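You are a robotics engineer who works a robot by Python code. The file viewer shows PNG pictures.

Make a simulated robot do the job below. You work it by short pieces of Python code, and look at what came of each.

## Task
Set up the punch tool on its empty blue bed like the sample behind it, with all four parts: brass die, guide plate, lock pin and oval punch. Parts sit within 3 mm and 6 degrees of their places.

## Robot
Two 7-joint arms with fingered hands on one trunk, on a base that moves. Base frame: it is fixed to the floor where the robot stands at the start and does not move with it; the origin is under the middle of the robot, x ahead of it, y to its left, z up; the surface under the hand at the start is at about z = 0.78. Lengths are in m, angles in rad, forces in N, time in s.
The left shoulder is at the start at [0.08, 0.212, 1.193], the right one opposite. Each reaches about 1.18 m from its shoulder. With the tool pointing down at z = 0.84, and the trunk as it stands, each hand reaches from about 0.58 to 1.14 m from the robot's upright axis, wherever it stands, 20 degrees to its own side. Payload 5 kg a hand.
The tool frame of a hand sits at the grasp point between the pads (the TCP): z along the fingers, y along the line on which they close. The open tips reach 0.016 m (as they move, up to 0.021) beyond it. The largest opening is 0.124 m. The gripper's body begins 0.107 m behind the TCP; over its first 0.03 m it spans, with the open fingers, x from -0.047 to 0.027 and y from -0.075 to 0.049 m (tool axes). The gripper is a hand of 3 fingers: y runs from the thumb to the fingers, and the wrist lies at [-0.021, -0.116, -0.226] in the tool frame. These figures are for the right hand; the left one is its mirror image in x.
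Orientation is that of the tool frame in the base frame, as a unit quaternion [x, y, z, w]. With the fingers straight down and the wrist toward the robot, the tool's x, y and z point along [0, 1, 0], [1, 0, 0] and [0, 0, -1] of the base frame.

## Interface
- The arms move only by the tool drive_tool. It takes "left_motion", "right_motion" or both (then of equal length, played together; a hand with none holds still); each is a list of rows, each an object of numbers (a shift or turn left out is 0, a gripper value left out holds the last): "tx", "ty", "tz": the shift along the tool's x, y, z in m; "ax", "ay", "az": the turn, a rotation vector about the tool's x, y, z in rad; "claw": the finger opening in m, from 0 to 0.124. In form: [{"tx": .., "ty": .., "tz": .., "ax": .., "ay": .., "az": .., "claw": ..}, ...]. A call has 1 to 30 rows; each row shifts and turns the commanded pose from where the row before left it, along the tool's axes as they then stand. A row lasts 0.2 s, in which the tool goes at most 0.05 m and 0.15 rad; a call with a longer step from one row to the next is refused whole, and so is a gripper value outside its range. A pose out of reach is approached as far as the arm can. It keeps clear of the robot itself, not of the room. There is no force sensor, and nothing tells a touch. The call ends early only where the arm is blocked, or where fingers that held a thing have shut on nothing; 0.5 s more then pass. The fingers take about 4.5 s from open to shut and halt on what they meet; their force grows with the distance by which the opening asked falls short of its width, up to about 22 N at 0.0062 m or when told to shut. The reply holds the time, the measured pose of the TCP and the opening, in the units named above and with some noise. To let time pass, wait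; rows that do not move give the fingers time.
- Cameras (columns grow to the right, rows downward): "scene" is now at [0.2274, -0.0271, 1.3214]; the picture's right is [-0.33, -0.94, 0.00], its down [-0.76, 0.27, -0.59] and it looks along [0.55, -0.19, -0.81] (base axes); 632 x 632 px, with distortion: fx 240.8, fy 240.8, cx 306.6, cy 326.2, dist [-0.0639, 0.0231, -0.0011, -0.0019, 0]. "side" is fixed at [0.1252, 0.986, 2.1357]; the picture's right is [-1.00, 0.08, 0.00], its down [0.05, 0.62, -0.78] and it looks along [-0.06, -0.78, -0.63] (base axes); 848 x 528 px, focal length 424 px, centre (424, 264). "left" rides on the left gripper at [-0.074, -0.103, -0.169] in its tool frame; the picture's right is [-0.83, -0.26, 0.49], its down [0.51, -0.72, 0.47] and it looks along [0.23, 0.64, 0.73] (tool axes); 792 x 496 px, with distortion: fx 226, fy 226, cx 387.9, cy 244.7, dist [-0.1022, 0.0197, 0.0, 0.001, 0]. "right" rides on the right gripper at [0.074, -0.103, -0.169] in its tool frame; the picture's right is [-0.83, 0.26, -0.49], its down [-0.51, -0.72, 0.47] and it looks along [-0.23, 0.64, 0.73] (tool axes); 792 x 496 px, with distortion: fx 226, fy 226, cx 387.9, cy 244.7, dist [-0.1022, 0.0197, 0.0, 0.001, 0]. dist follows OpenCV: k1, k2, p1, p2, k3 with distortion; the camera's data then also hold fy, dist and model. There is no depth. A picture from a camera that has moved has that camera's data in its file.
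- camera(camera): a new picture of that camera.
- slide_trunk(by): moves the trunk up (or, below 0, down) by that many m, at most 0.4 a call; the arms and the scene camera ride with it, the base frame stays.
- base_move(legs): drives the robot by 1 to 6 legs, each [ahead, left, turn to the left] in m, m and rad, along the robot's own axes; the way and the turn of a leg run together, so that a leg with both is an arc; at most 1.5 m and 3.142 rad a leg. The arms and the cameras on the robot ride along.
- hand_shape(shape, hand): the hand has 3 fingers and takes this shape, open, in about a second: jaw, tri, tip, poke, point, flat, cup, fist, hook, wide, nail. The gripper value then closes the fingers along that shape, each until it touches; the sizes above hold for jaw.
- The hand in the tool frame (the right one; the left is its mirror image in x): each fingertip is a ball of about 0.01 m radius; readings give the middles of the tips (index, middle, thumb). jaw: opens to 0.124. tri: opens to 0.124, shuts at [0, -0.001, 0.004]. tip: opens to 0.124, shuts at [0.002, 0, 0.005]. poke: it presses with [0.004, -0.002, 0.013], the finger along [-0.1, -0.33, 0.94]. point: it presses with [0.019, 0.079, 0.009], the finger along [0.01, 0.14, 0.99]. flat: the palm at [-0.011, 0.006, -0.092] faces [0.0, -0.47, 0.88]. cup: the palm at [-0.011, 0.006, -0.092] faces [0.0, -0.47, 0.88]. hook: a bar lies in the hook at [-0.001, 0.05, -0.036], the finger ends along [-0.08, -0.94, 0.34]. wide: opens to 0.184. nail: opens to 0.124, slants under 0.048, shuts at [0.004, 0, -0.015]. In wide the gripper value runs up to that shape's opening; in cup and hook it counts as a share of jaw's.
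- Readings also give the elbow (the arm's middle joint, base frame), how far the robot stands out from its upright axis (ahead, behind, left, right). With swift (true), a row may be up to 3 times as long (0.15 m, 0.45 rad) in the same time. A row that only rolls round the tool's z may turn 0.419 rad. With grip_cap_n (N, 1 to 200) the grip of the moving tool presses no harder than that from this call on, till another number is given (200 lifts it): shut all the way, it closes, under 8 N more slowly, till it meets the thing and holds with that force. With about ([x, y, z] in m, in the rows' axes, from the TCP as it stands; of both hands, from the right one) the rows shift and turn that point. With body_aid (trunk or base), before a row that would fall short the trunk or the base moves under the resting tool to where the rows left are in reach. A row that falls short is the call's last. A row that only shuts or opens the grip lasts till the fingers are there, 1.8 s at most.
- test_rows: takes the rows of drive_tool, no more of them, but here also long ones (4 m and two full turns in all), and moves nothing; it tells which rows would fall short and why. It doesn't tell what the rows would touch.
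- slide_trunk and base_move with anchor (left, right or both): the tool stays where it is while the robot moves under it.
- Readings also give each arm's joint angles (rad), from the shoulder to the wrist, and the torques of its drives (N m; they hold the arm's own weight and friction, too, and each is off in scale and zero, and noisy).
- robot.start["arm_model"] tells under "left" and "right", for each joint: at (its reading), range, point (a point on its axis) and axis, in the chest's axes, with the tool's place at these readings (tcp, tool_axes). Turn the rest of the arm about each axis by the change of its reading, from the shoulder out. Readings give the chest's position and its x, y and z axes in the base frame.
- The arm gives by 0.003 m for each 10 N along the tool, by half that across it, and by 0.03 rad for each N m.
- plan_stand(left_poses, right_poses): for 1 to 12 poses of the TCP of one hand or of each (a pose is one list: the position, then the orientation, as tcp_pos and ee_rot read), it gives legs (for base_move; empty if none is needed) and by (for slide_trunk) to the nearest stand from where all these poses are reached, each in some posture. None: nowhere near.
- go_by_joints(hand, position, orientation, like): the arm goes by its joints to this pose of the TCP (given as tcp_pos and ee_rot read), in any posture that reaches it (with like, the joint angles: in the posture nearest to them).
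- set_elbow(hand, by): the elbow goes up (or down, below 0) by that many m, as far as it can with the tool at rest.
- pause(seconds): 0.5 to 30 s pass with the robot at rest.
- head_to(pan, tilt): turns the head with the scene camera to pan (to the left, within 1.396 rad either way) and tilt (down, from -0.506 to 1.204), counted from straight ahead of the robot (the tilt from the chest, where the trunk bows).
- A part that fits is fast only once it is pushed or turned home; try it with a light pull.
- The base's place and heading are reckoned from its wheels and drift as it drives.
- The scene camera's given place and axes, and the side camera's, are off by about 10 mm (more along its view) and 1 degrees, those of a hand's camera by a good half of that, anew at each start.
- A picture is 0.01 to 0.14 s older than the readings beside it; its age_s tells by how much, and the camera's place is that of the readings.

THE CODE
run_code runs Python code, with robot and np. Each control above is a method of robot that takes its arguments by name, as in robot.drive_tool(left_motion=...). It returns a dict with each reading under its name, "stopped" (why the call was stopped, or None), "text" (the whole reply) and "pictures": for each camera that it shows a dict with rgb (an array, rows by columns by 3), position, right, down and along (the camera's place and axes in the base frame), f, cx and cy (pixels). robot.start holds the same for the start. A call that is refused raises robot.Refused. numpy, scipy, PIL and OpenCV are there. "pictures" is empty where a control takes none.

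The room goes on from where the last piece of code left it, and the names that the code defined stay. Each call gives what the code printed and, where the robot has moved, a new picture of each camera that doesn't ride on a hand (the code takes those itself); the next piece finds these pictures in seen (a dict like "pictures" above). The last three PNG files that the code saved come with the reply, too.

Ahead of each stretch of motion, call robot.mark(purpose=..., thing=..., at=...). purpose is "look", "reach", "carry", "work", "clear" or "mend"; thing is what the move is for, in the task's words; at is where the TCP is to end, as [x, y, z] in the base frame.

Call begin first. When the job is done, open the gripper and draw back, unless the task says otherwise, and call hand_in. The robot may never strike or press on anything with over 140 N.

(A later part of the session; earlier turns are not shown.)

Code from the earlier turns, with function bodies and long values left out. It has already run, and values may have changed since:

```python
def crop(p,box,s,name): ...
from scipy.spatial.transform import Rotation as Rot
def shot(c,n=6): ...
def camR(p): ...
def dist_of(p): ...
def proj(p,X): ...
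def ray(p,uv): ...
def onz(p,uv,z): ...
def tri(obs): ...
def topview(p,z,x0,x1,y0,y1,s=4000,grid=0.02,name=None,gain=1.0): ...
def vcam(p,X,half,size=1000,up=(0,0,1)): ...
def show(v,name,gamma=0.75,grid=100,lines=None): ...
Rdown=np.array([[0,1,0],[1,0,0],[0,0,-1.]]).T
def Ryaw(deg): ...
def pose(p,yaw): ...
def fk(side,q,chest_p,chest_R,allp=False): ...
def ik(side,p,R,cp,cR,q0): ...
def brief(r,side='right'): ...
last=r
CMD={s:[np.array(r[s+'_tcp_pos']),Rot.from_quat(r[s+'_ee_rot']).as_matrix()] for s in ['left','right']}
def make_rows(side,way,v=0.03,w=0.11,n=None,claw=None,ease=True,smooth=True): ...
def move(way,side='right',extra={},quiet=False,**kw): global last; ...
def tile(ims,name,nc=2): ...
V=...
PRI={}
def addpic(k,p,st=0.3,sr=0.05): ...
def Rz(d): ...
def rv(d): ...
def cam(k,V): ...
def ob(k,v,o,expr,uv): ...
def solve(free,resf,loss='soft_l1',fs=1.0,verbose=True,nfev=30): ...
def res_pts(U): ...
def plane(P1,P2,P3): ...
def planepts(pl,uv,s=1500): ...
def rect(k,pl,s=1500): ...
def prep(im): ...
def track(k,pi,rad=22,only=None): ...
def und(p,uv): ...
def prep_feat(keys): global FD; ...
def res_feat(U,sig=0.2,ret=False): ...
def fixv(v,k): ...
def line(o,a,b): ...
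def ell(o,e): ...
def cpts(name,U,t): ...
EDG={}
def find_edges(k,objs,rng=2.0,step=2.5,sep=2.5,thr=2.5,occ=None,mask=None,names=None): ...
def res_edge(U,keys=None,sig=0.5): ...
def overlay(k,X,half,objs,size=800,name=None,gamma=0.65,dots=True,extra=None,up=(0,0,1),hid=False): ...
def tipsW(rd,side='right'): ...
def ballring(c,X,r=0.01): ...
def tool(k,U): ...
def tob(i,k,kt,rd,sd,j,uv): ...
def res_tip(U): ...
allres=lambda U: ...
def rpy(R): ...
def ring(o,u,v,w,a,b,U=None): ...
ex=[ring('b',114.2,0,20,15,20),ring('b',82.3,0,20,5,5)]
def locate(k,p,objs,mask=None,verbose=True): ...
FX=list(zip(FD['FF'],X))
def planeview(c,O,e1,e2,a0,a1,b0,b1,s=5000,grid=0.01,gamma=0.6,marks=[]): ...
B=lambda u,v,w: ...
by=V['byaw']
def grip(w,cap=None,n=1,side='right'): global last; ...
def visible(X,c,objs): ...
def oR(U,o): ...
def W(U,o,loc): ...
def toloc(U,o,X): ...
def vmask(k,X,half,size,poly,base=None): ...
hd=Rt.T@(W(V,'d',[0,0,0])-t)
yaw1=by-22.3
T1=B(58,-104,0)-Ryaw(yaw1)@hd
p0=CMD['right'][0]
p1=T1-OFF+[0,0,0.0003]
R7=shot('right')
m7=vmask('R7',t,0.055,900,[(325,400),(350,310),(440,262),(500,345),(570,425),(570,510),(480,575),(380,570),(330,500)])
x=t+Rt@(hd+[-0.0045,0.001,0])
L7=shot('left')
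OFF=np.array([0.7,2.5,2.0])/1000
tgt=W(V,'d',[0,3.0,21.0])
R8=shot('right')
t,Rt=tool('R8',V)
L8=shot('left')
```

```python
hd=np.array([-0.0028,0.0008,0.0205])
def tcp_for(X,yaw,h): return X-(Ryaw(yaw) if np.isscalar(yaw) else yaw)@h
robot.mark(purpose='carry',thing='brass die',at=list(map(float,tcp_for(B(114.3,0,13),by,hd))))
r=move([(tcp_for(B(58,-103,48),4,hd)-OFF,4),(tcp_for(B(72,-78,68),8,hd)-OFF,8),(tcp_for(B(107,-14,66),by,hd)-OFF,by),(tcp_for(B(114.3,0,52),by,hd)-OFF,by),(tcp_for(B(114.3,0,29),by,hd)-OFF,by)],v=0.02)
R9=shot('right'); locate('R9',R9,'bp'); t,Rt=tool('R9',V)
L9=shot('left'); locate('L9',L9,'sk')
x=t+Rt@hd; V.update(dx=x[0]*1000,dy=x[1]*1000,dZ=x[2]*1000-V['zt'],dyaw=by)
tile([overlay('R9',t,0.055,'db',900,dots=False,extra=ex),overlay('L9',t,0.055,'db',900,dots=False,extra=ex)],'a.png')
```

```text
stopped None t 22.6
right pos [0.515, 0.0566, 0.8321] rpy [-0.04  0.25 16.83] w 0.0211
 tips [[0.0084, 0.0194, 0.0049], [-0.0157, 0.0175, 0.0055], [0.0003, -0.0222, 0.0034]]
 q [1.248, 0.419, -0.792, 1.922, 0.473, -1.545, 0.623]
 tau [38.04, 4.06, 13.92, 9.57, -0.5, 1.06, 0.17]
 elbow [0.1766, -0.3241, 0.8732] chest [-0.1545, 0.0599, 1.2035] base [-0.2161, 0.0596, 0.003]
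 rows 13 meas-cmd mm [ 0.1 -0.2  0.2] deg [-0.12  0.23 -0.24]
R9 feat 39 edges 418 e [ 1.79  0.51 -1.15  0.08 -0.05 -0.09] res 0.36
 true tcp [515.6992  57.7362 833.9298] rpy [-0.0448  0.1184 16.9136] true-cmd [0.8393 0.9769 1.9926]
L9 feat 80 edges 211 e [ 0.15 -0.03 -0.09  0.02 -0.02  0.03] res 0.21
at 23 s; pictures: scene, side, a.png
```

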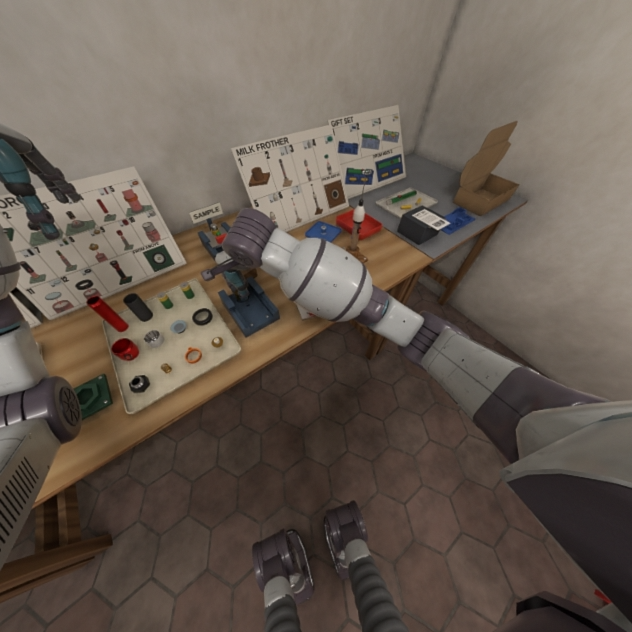

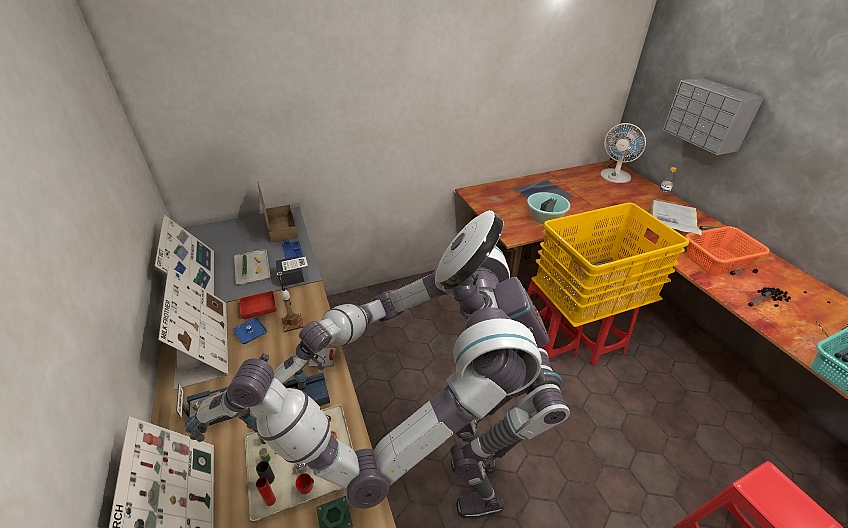

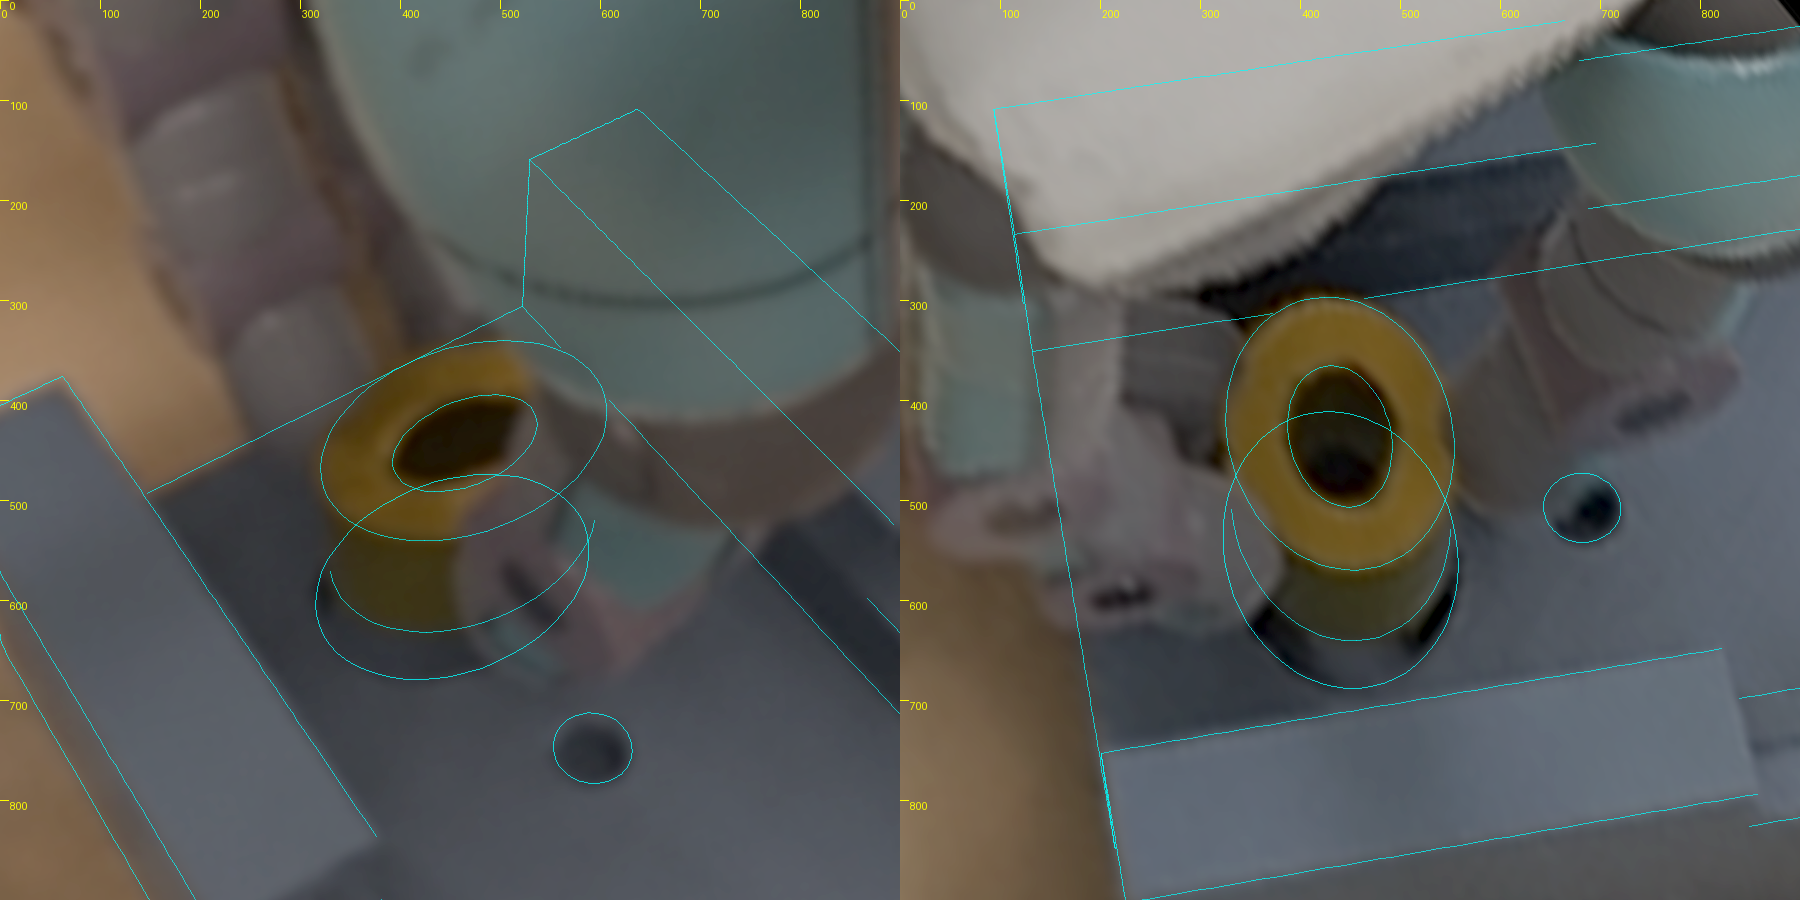

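```python
m9=vmask('R9',t,0.055,900,[(300,470),(330,380),(420,330),(480,325),(510,400),(490,480),(445,530),(440,650),(340,640),(310,560)])
PRI.update(dRx=(0,3),dRy=(0,3))
for rng in (1.5,1):
    print(find_edges('R9','d',rng,step=1.5,mask=m9,thr=1.5),find_edges('L9','d',rng+0.5,step=2,thr=1.5)); solve('dx dy dZ dyaw dRx dRy ia ib da db'.split(),lambda U:res_edge(U,['R9','L9']))
print(toloc(V,'b',W(V,'d',[[0,0,0],[0,0,20.5]])),V['dyaw']-by)
tile([overlay('R9',t,0.035,'db',900,extra=ex),overlay('L9',t,0.035,'db',900,extra=ex)],'a.png')
```

```text
71 77
rms 0.6473908261847439 158
dx 516.53±0.26; dy 55.73±0.20; dZ 29.48±0.24; dyaw 15.93±1.05; dRx 1.21±0.56; dRy 1.37±0.80; ia 9.65±0.22; ib 6.45±0.19; da 19.22±0.15; db 13.95±0.15
69 74
rms 0.5776692067715281 153
dx 516.55±0.25; dy 55.64±0.20; dZ 29.43±0.24; dyaw 15.84±1.07; dRx 1.00±0.55; dRy 1.37±0.77; ia 9.60±0.21; ib 6.55±0.19; da 19.22±0.15; db 13.93±0.15
[[113.3817  -0.9461  29.4317]
 [113.8658  -1.3139  49.9226]] -1.2350598338645327
at 23 s; pictures: a.png
```

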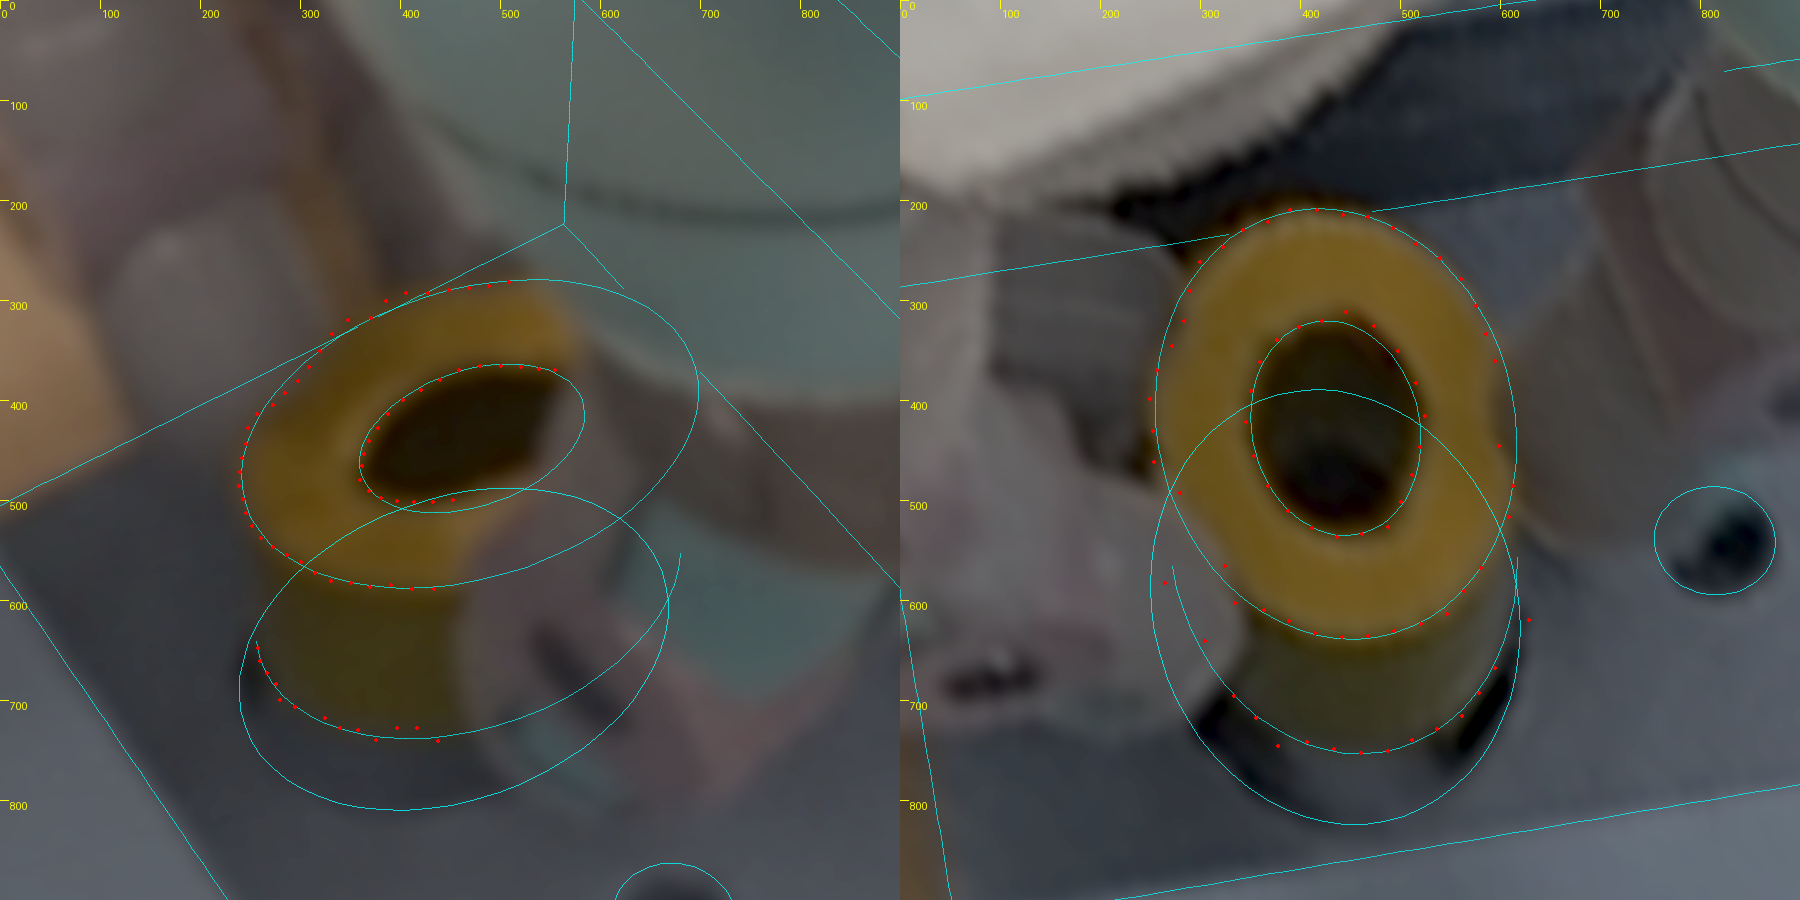

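```python
Rb=Rz(by)
def rel(du,dv,dw,dyaw=0,rx=0,ry=0,pivot=None,**kw):
    p,R=CMD['right']; Q=Rb@rv([rx,ry,dyaw])@Rb.T
    pn=p+Rb@np.array([du,dv,dw])/1000
    if pivot is not None: pn=pn+R@pivot-Q@R@pivot
    return move([(pn,Q@R)],**kw)
def inhand(o,k):
    t,Rt=tool(k,V); return Rt.T@(W(V,o,[0,0,0])-t),Rt.T@oR(V,o)
def setpose(o,x,R):
    yaw=np.degrees(np.arctan2(R[1,0]-R[0,1],R[0,0]+R[1,1])); a=np.degrees(Rot.from_matrix(Rz(yaw).T@R).as_rotvec())
    V.update({o+'x':x[0]*1000,o+'y':x[1]*1000,o+'Z':x[2]*1000-V['zt'],o+'yaw':yaw,o+'Rx':a[0],o+'Ry':a[1]})
def fromhand(o,k,H):
    t,Rt=tool(k,V); setpose(o,t+Rt@H[0],Rt@H[1])
HD=inhand('d','R9')
r=rel(0.7,1.1,-7.5,1.0,v=0.005)
R10=shot('right'); locate('R10',R10,'bp'); t,Rt=tool('R10',V); fromhand('d','R10',HD)
print(toloc(V,'b',W(V,'d',[[0,0,0],[0,0,20.5]])),V['dyaw']-by)
```

```text
stopped None t 23.3
right pos [0.5161, 0.0583, 0.8249] rpy [ 0.03  0.16 17.98] w 0.0212
 tips [[0.0084, 0.0194, 0.0049], [-0.0157, 0.0175, 0.0055], [0.0003, -0.0222, 0.0034]]
 q [1.241, 0.421, -0.796, 1.913, 0.478, -1.522, 0.604]
 tau [37.65, 4.2, 13.48, 9.36, -0.33, 1.2, 0.1]
 elbow [0.1709, -0.3229, 0.8704] chest [-0.1546, 0.0599, 1.2035] base [-0.2161, 0.0596, 0.003]
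 rows 2 meas-cmd mm [0.9 0.3 0.5] deg [-0.03  0.16 -0.1 ]
R10 feat 38 edges 424 e [ 0.88 -0.   -0.58  0.1  -0.08 -0.03] res 0.39
 true tcp [516.1986  59.3948 825.9227] rpy [-0.0441  0.1105 18.1318] true-cmd [0.9926 1.3784 1.4854]
[[114.3967   0.4976  21.4245]
 [114.8856   0.1399  41.9156]] -0.016751518171982838
at 23 s; pictures: scene, side
```

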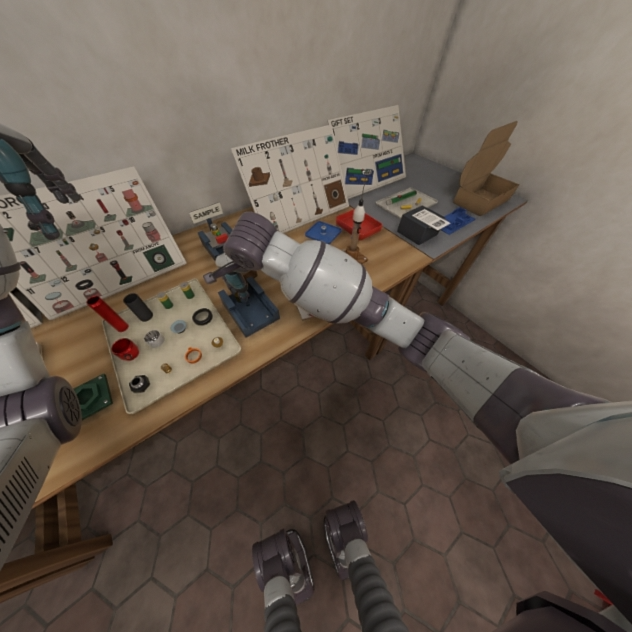

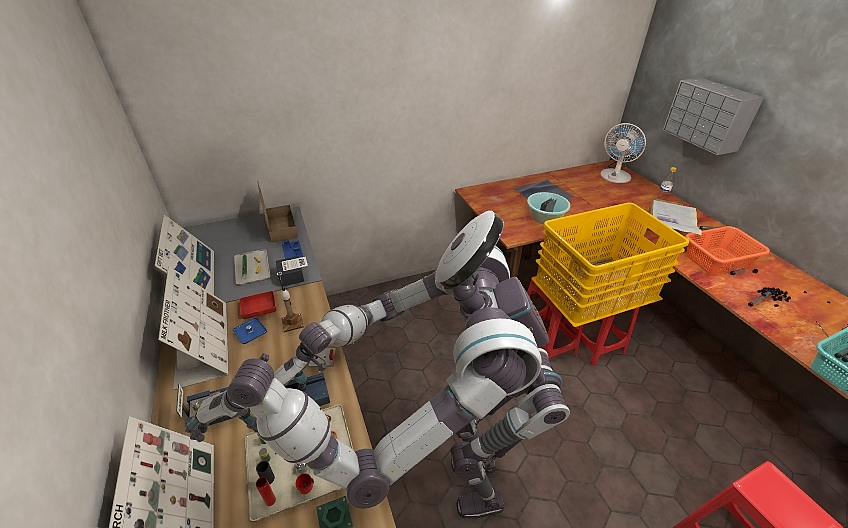

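```python
r=rel(-0.2,-0.3,-7.5,0,v=0.003)
R11=shot('right'); locate('R11',R11,'bp'); t,Rt=tool('R11',V); fromhand('d','R11',HD)
L11=shot('left'); locate('L11',L11,'sk')
print(toloc(V,'b',W(V,'d',[[0,0,0],[0,0,20.5]])),V['dyaw']-by)
for rng in (1.5,1):
    print(find_edges('R11','d',rng,step=1.5,mask=m9,thr=1.5,occ='bd'),find_edges('L11','d',rng+0.5,step=2,thr=1.5,occ='bd')); solve('dx dy dZ dyaw dRx dRy'.split(),lambda U:res_edge(U,['R11','L11']))
print(toloc(V,'b',W(V,'d',[[0,0,0],[0,0,20.5]])),V['dyaw']-by)
tile([overlay('R11',t,0.035,'db',900,extra=ex),overlay('L11',t,0.035,'db',900,extra=ex)],'a.png')
```

```text
stopped None t 24.6
right pos [0.5156, 0.0601, 0.8166] rpy [ 0.03  0.16 17.98] w 0.0213
 tips [[0.0084, 0.0194, 0.0049], [-0.0157, 0.0175, 0.0055], [0.0013, -0.0218, 0.0032]]
 q [1.23, 0.422, -0.799, 1.909, 0.469, -1.51, 0.602]
 tau [36.99, 3.16, 13.71, 9.37, -0.41, 1.05, 0.1]
 elbow [0.171, -0.3255, 0.8687] chest [-0.1546, 0.0598, 1.2035] base [-0.2161, 0.0596, 0.003]
 rows 4 meas-cmd mm [ 0.5  2.4 -0.3] deg [-0.03  0.16 -0.1 ]
R11 feat 30 edges 438 e [ 1.02  0.44 -1.99  0.12  0.    0.01] res 0.33
 true tcp [515.7387  59.1924 818.6454] rpy [-0.0358  0.0887 18.1465] true-cmd [0.6358 1.5215 1.7081]
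L11 feat 80 edges 210 e [ 0.11 -0.03 -0.1   0.02 -0.02  0.03] res 0.21
[[113.9058   0.4423  14.1469]
 [114.3871   0.0816  34.6381]] -0.0017734919293879159
57 59
rms 0.650126892246841 122
dx 516.67±0.52; dy 57.61±0.31; dZ 14.26±0.28; dyaw 16.67±1.75; dRx 0.97±0.74; dRy 0.84±1.48
54 59
rms 0.5682016834475938 119
dx 516.68±0.49; dy 57.59±0.30; dZ 14.27±0.27; dyaw 16.68±1.67; dRx 0.87±0.73; dRy 0.78±1.36
[[114.0776   0.88    14.2658]
 [114.354    0.5684  34.7615]] -0.3971864725038756
at 25 s; pictures: scene, side, a.png
```

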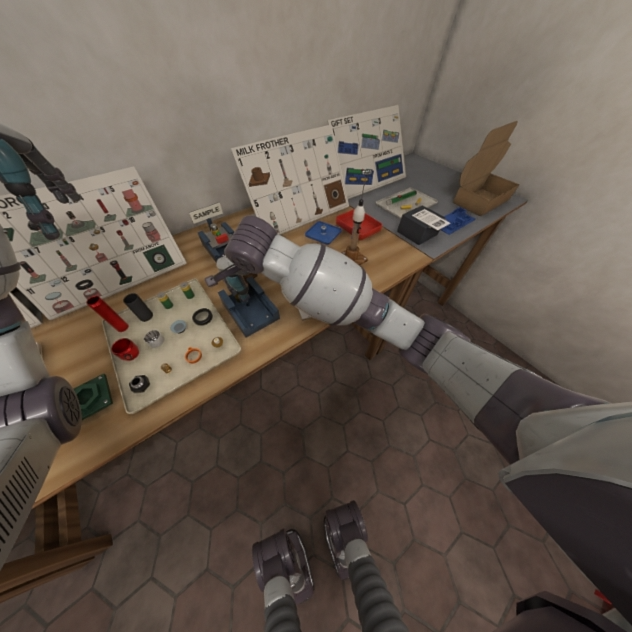

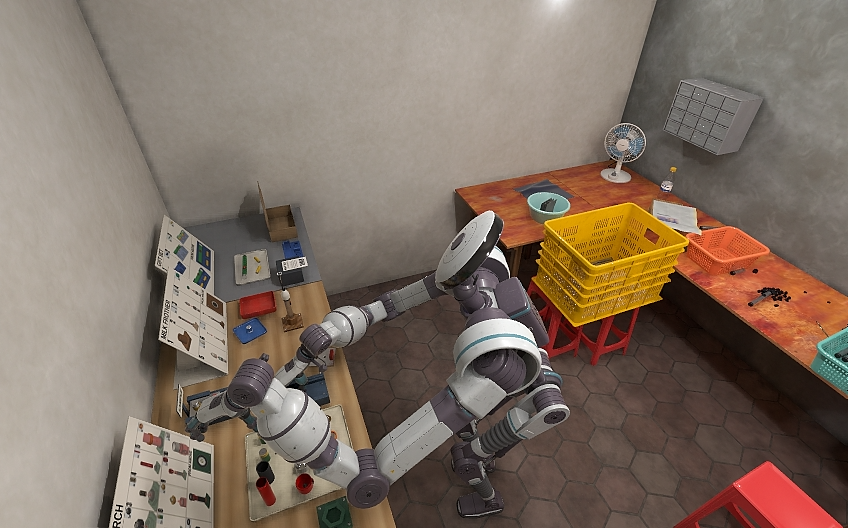

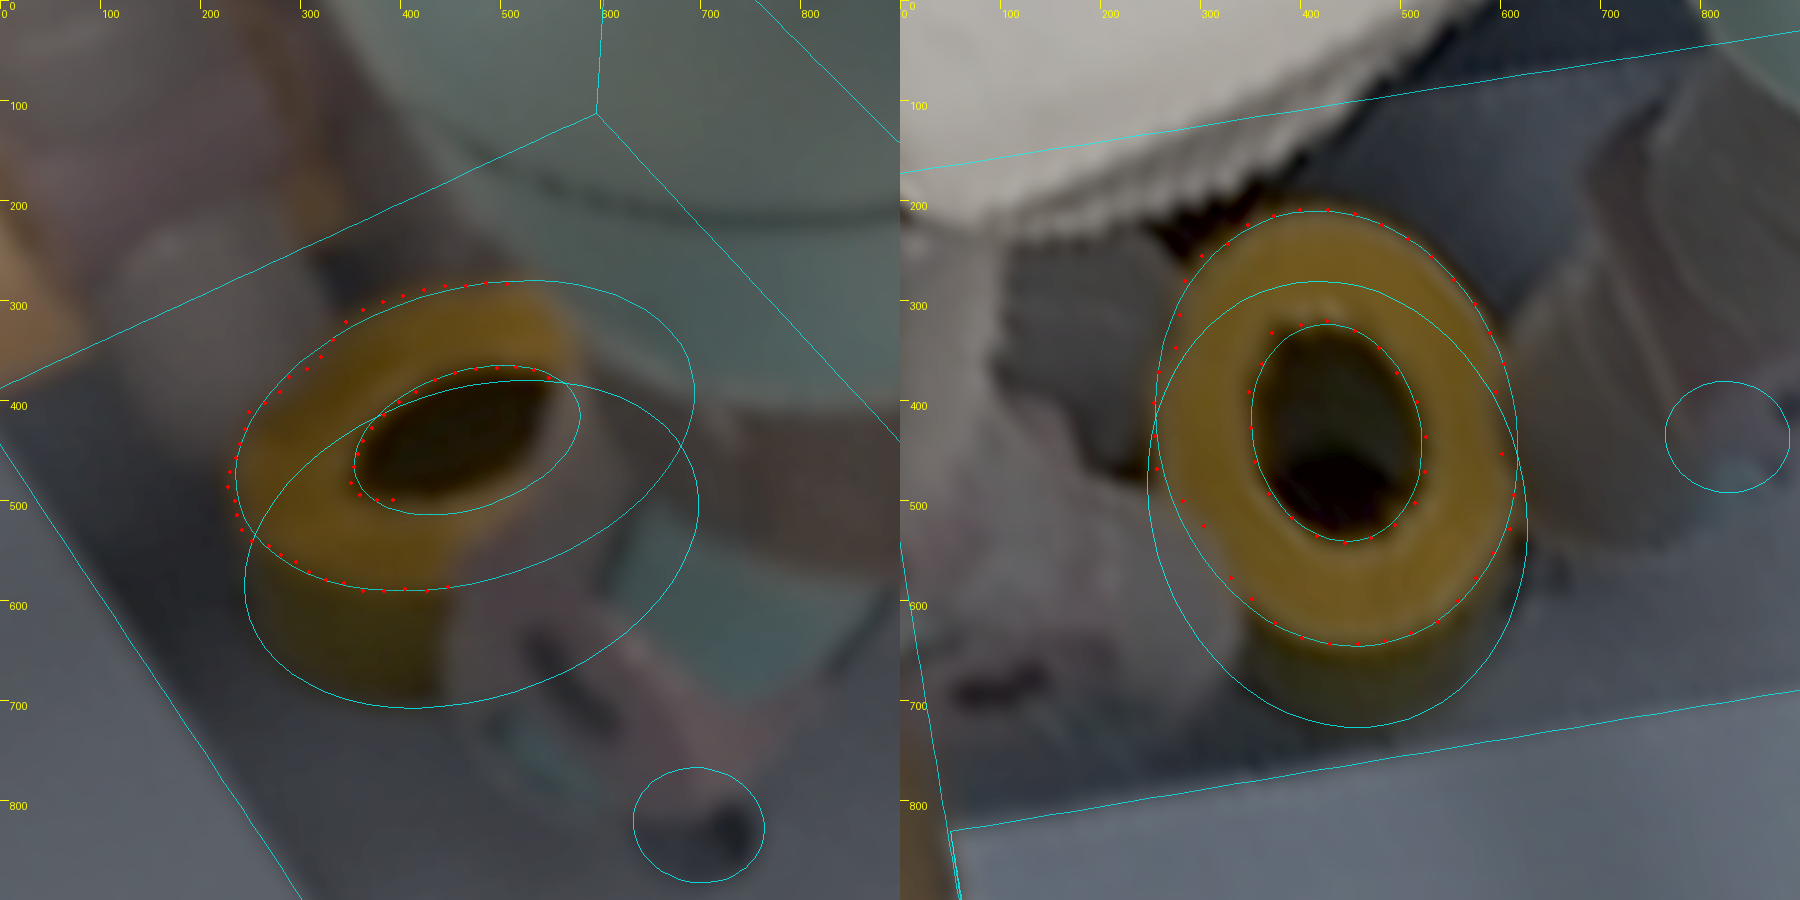

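```python
robot.mark(purpose='work',thing='brass die',at=list(map(float,t-[0,0,0.002])))
r=rel(0,-0.4,-2.2,0,n=2)
R12=shot('right'); locate('R12',R12,'bp')
robot.mark(purpose='clear',thing='brass die',at=list(map(float,t-[0,0,0.002])))
r=grip(0.040)
R13=shot('right'); locate('R13',R13,'bp'); t,Rt=tool('R13',V)
L13=shot('left'); locate('L13',L13,'sk')
V['dZ']=12.5
for rng in (1.5,1):
    print(find_edges('R13','d',rng,step=1.5,mask=m9,thr=1.5,occ='bd'),find_edges('L13','d',rng+0.5,step=2,thr=1.5,occ='bd')); solve('dx dy dZ dyaw dRx dRy'.split(),lambda U:res_edge(U,['R13','L13']))
print(toloc(V,'b',W(V,'d',[[0,0,0],[0,0,20.5]])),V['dyaw']-by)
tile([overlay('R13',t,0.045,'db',900),overlay('L13',t,0.045,'db',900)],'a.png')
```

```text
stopped None t 25.2
right pos [0.5156, 0.06, 0.8162] rpy [ 0.09  0.07 17.98] w 0.0213
 tips [[0.0084, 0.0194, 0.0049], [-0.0157, 0.0175, 0.0055], [0.0013, -0.0218, 0.0032]]
 q [1.229, 0.422, -0.799, 1.909, 0.469, -1.506, 0.602]
 tau [35.88, 4.71, 12.57, 8.41, -0.36, 0.58, -0.01]
 elbow [0.1693, -0.3235, 0.8692] chest [-0.1549, 0.0599, 1.2035] base [-0.2161, 0.0596, 0.003]
 rows 2 meas-cmd mm [0.4 2.7 1.5] deg [ 0.07  0.09 -0.1 ]
R12 feat 30 edges 440 e [ 0.92  0.29 -1.92  0.11  0.    0.  ] res 0.36
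 true tcp [515.754   59.2112 818.3091] rpy [ 0.0099  0.0603 18.143 ] true-cmd [0.5336 1.9226 3.5718]
stopped None t 27.5
right pos [0.5152, 0.0597, 0.8161] rpy [ 0.09  0.07 17.98] w 0.0386
 tips [[0.0087, 0.0262, 0.0051], [-0.0161, 0.0294, 0.0051], [0.0007, -0.0283, 0.0031]]
 q [1.227, 0.422, -0.798, 1.909, 0.469, -1.504, 0.602]
 tau [35.06, 4.66, 11.54, 7.59, -0.18, 0.53, 0.11]
 elbow [0.1635, -0.3242, 0.8665] chest [-0.1558, 0.0591, 1.2044] base [-0.2161, 0.0596, 0.003]
R13 feat 36 edges 440 e [-0.32 -0.22 -0.78  0.1  -0.21 -0.07] res 0.37
 true tcp [515.4245  58.8823 818.0857] rpy [ 0.0549 -0.0825 18.143 ] true-cmd [0.2041 1.5938 3.3485]
L13 feat 79 edges 210 e [-0.47  0.94 -0.6   0.07 -0.01  0.01] res 0.22
63 60
rms 0.5323045148699104 129
dx 517.89±0.43; dy 57.56±0.29; dZ 11.50±0.27; dyaw 19.08±1.49; dRx 0.55±0.69; dRy -0.42±1.22
61 60
rms 0.5163441001705561 127
dx 517.72±0.44; dy 57.49±0.29; dZ 11.62±0.26; dyaw 19.52±1.52; dRx 0.37±0.70; dRy 0.03±1.23
[[115.0477   0.469   11.6219]
 [115.0656   0.3377  32.1215]] 2.4389094244158436
at 28 s; pictures: scene, side, a.png
```

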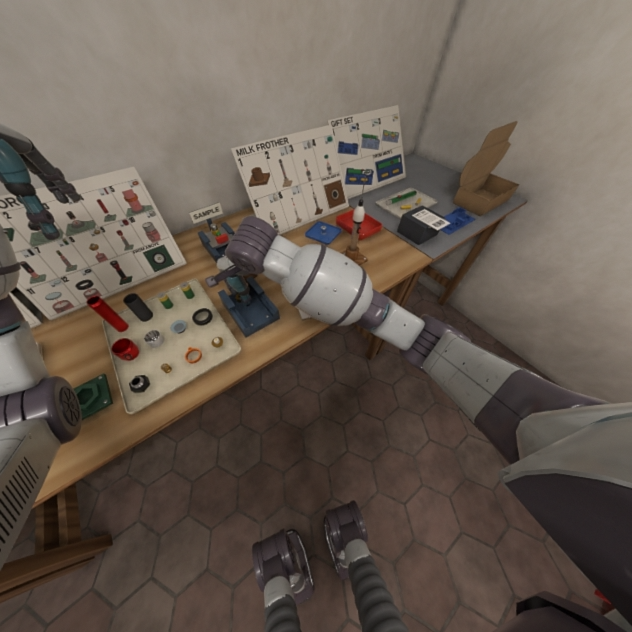

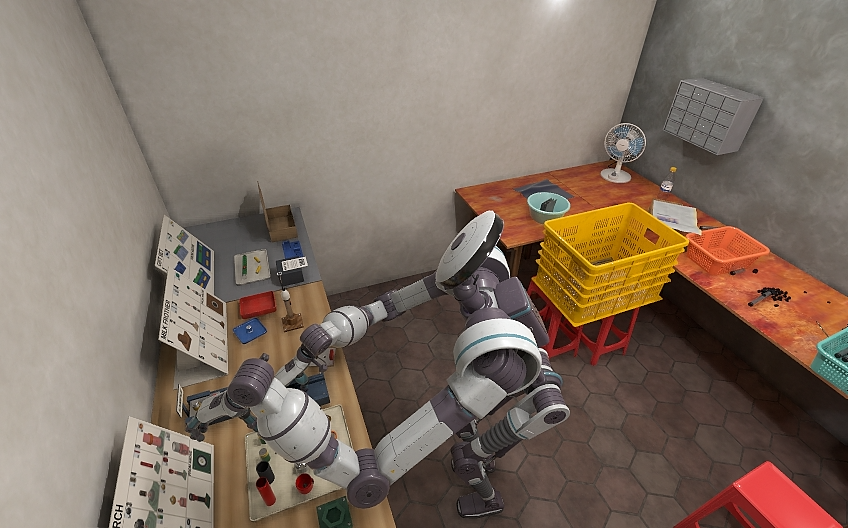

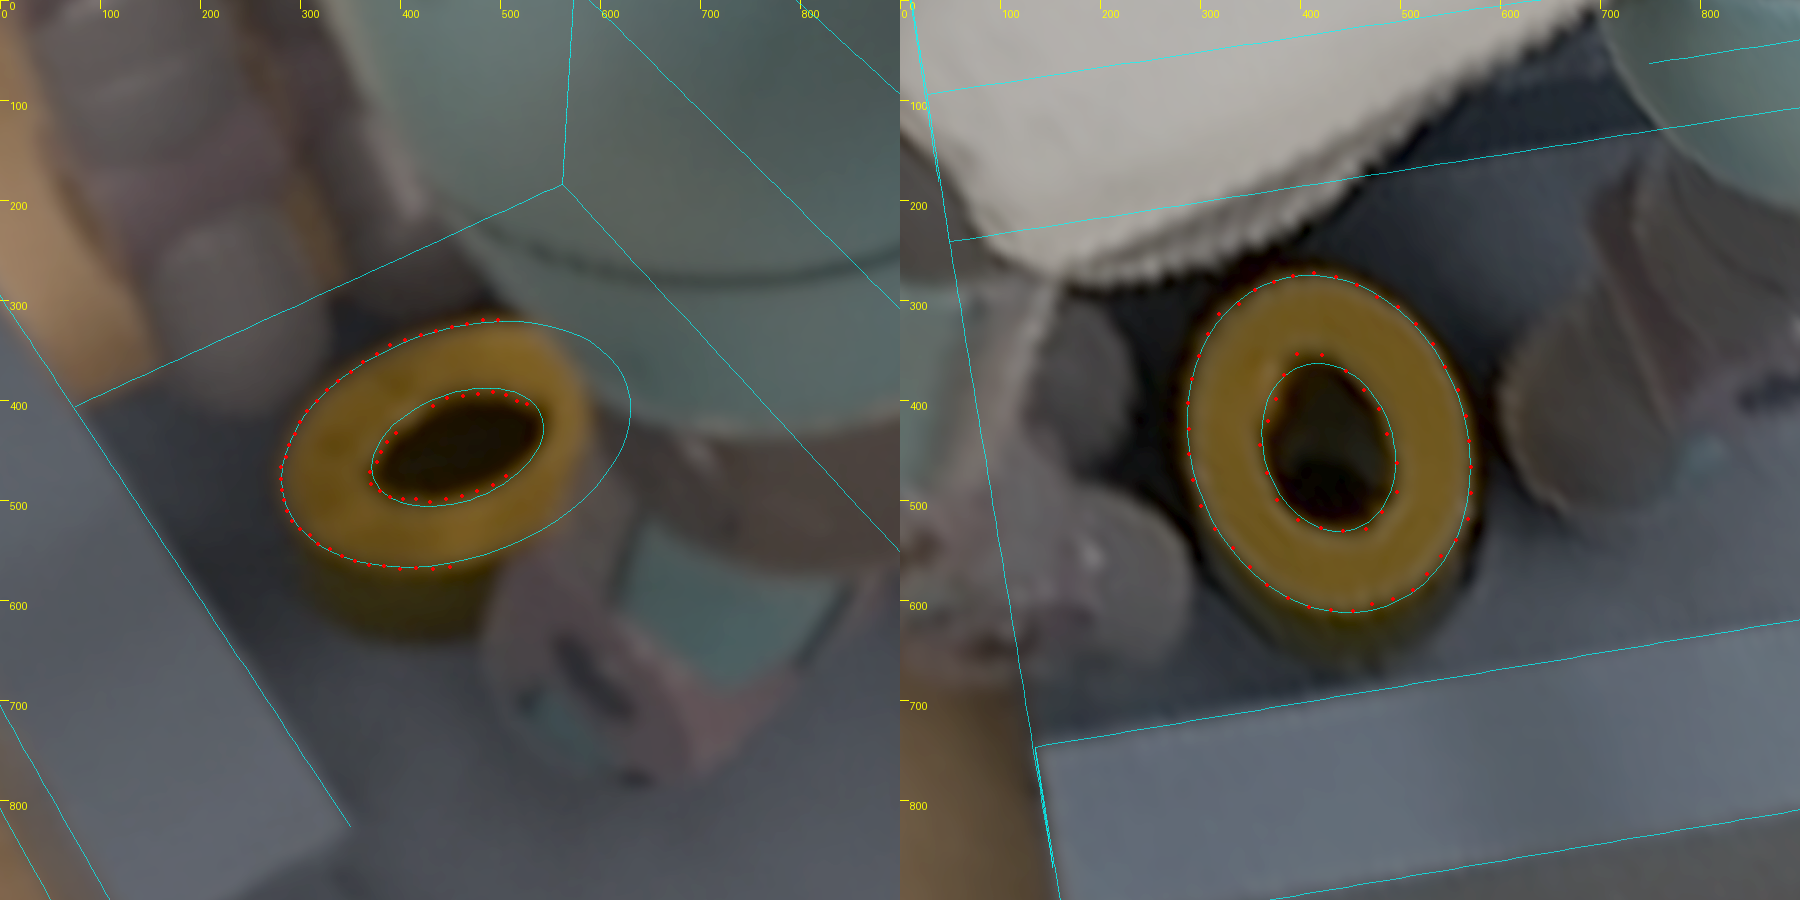

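```python
def Rhand(yaw,pitch=0): return Rz(yaw)@rv([0,-pitch,0])@Rdown
Rp=Rhand(V['pyaw'],12); hc=np.array([-0.003,0,0.0045])
Pl=lambda u,v,w: W(V,'p',[u,v,w])
OFF=np.array([1.3,2.6,1.5])/1000
tg=tcp_for(Pl(10.5,0,20),Rp,hc)
p0=CMD['right'][0]
way=[(p0+[0,0,0.034],18),(B(105,-10,84),Rhand(16,1)),(B(60,-65,84),Rhand(9,6)),(tg+[0.003,0.005,0.038]-OFF,Rp),(tg+[0,0,0.02]-OFF,Rp),(tg-OFF,Rp)]
rows,_,_=make_rows('right',way,v=0.025); print(robot.test_rows(right_motion=rows)['text'])
robot.mark(purpose='reach',thing='guide plate',at=list(map(float,tg)))
r=move(way,v=0.025)
R14=shot('right'); locate('R14',R14,'b'); t,Rt=tool('R14',V)
print(toloc(V,'p',t+np.array(r['right_fingertips'])@Rt.T))
crop(R14,(0,0,792,496),2,'b.png')
overlay('R14',Pl(40,0,7),0.08,'p',900,'a.png',dots=False)
```

```text
every row is in reach
right fingertips at the last pose, as now bent (base frame): [[0.432, -0.121, 0.808], [0.433, -0.146, 0.808], [0.377, -0.129, 0.798]]
stopped None t 31.1
right pos [0.4031, -0.1297, 0.8061] rpy [ -0.13 -11.94  -1.13] w 0.0386
 tips [[0.0087, 0.0297, 0.0051], [-0.016, 0.0297, 0.0044], [-0.0005, -0.031, 0.0034]]
 q [0.822, 0.813, -0.604, 2.342, 0.194, -1.424, 0.934]
 tau [22.3, 17.09, 12.81, 9.34, -0.97, 0.91, 0.24]
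 elbow [-0.0123, -0.4845, 0.8718] chest [-0.1549, 0.059, 1.2042] base [-0.2161, 0.0596, 0.003]
 rows 16 meas-cmd mm [-0.7 -0.1 -1.2] deg [-0.12  0.06 -0.22]
R14 feat 29 edges 60 e [ 0.58  1.17  0.8   0.4  -0.14 -0.06] res 0.74
 true tcp [ 406.8031 -130.1901  806.4371] rpy [ -0.1908 -12.1905  -0.7441] true-cmd [ 3.0519 -0.584  -0.9019]
[[ 41.4519   8.6303  23.258 ]
 [ 41.3706 -16.0677  24.0226]
 [-18.2132  -0.7665  12.132 ]]
at 31 s; pictures: scene, side, b.png, a.png
```

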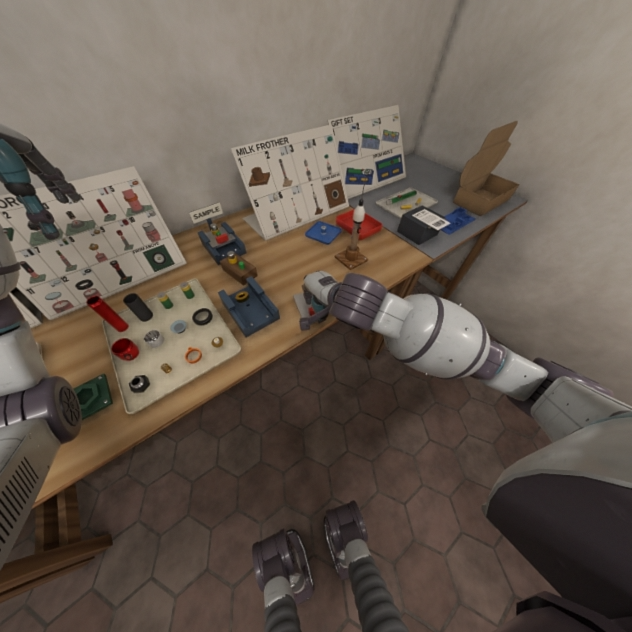

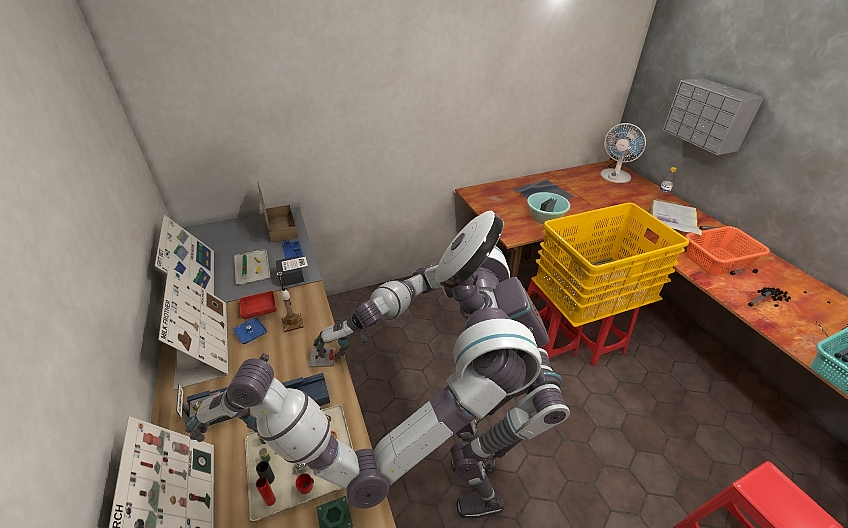

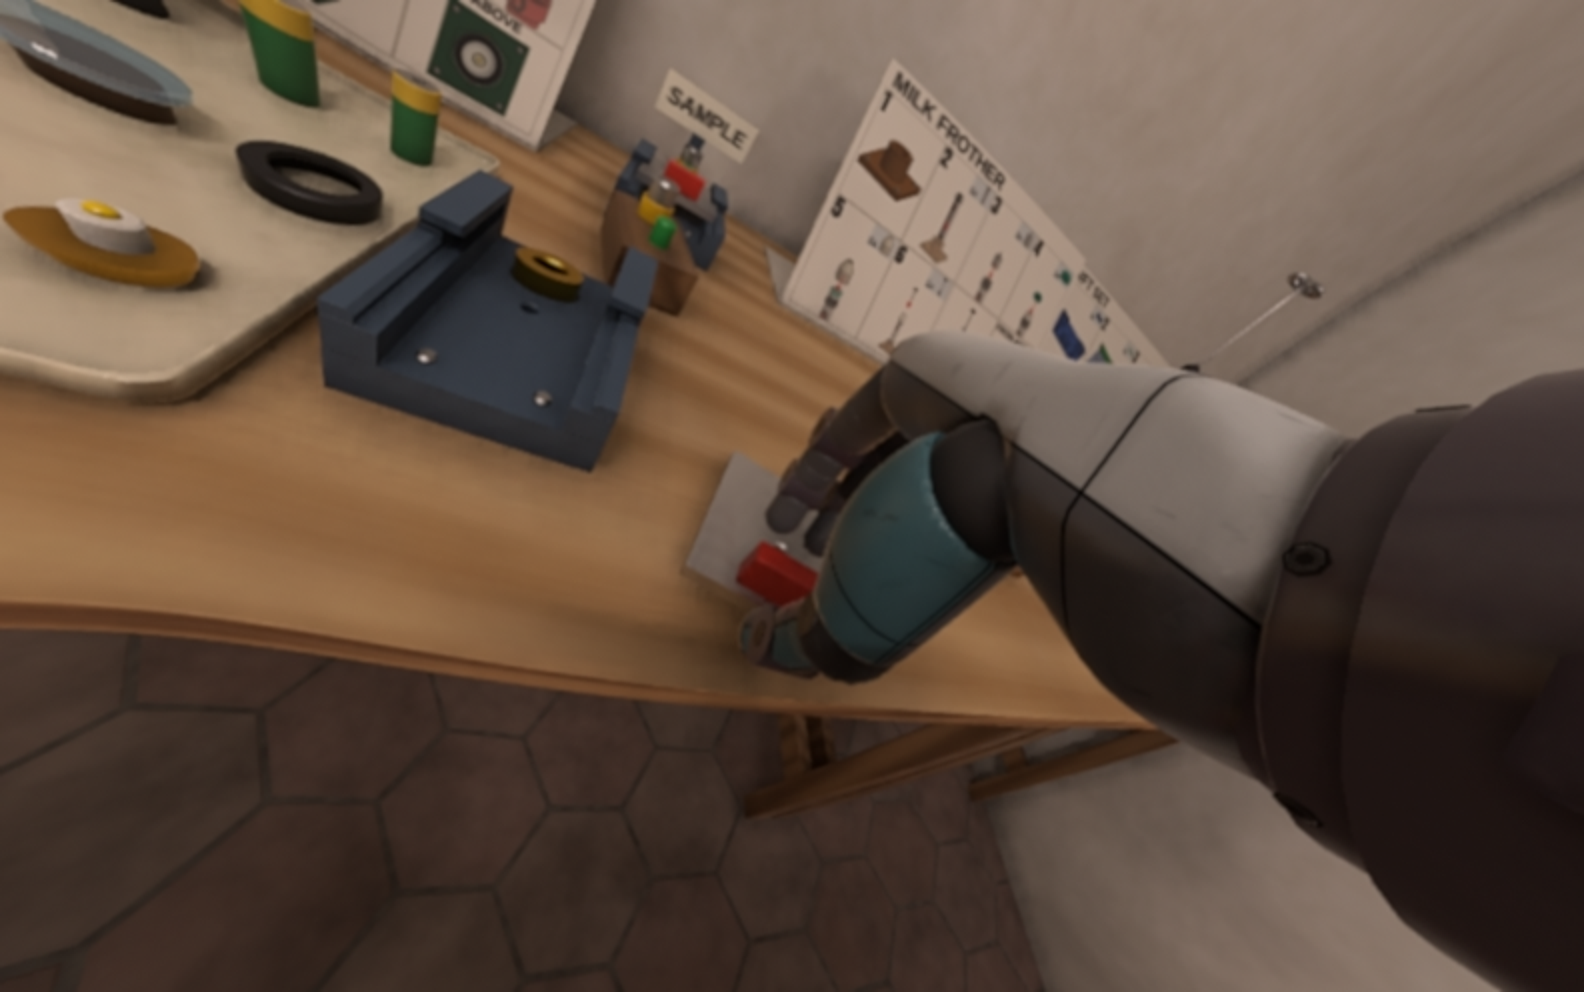

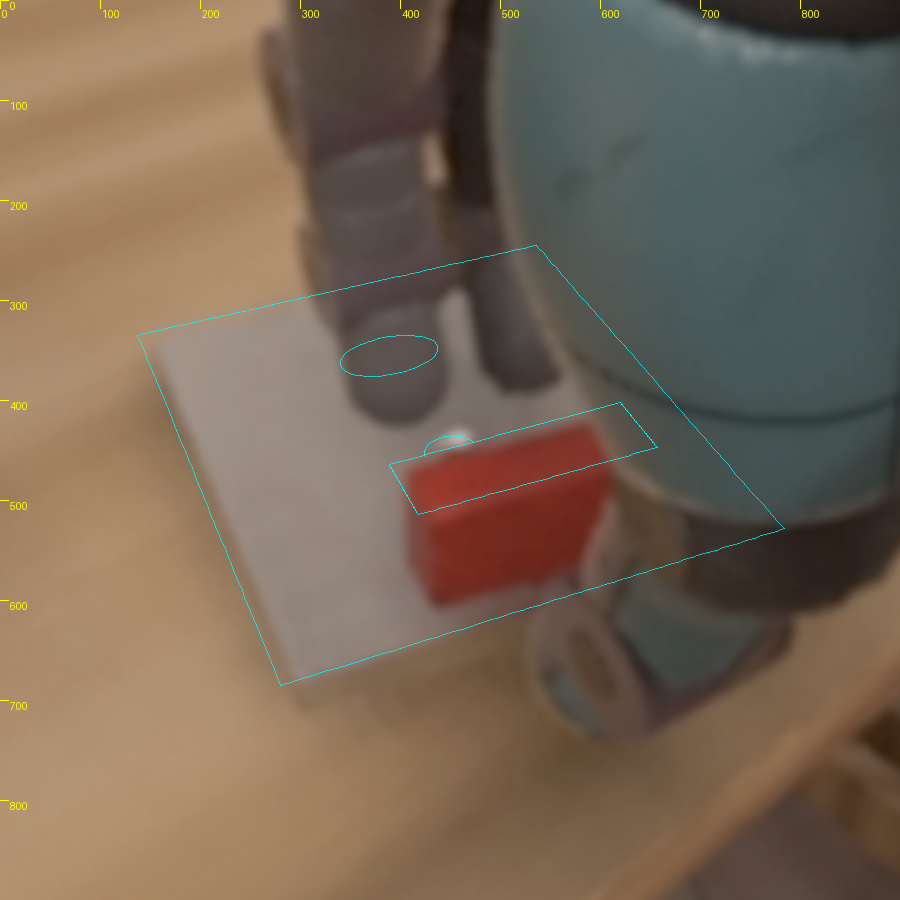

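```python
def locate(k,p,objs,mask=None,verbose=True,occ=None,names=None):
    addpic(k,p,0.7,0.12); track(k,0); track(k,1)
    FF=[(F,x) for F,x in FX if k in F[3]]
    Xf=np.array([x for F,x in FF]); uf=np.array([F[3][k] for F,x in FF])
    fr=[f'e{k}_{i}' for i in range(6)]
    for rng,sg,fs in ((3.5,0.6,2),(2.0,0.3,1.5),(1.0,0.15,1.5)):
        def rf(U):
            a=res_edge(U,[k]) if EDG[k] else np.zeros(0)
            return np.r_[a,((proj(cam(k,U),Xf)-uf)/sg).ravel()] if len(FF) else a
        n=find_edges(k,objs,rng,mask=mask,occ=occ,names=names); solve(fr,rf,fs=fs,verbose=False)
    if verbose: print(k,'feat',len(FF),'edges',n,'e',np.round([V[x] for x in fr],2),'res',np.median(abs(rf(V))).round(2))
    if k[0]=='R':
        t,Rt=tool(k,V); p['cmd']=(CMD['right'][0].copy(),CMD['right'][1].copy()); p['rd']={a:b for a,b in last.items() if a!='pictures'}
        print(' true tcp',t*1000,'rpy',rpy(Rt),'true-cmd',(t-CMD['right'][0])*1000)
locate('R14',R14,'b'); t,Rt=tool('R14',V)
print(toloc(V,'p',t+np.array(r['right_fingertips'])@Rt.T))
overlay('R14',Pl(40,0,7),0.08,'p',900,'a.png',dots=False)
overlay('R14',B(50,0,30),0.085,'bd',1400,'b.png',gamma=0.55,dots=False)
```

```text
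R14 feat 29 edges 283 e [-0.22 -2.06 -1.7   0.06 -0.16  0.07] res 0.39
 true tcp [ 405.7782 -127.71    808.7252] rpy [ -0.1248 -11.9322  -1.0094] true-cmd [2.027  1.8962 1.3863]
[[ 40.4302  10.9598  25.4202]
 [ 40.2438 -13.7384  26.1577]
 [-19.3252   1.8375  14.5531]]
at 31 s; pictures: a.png, b.png
```

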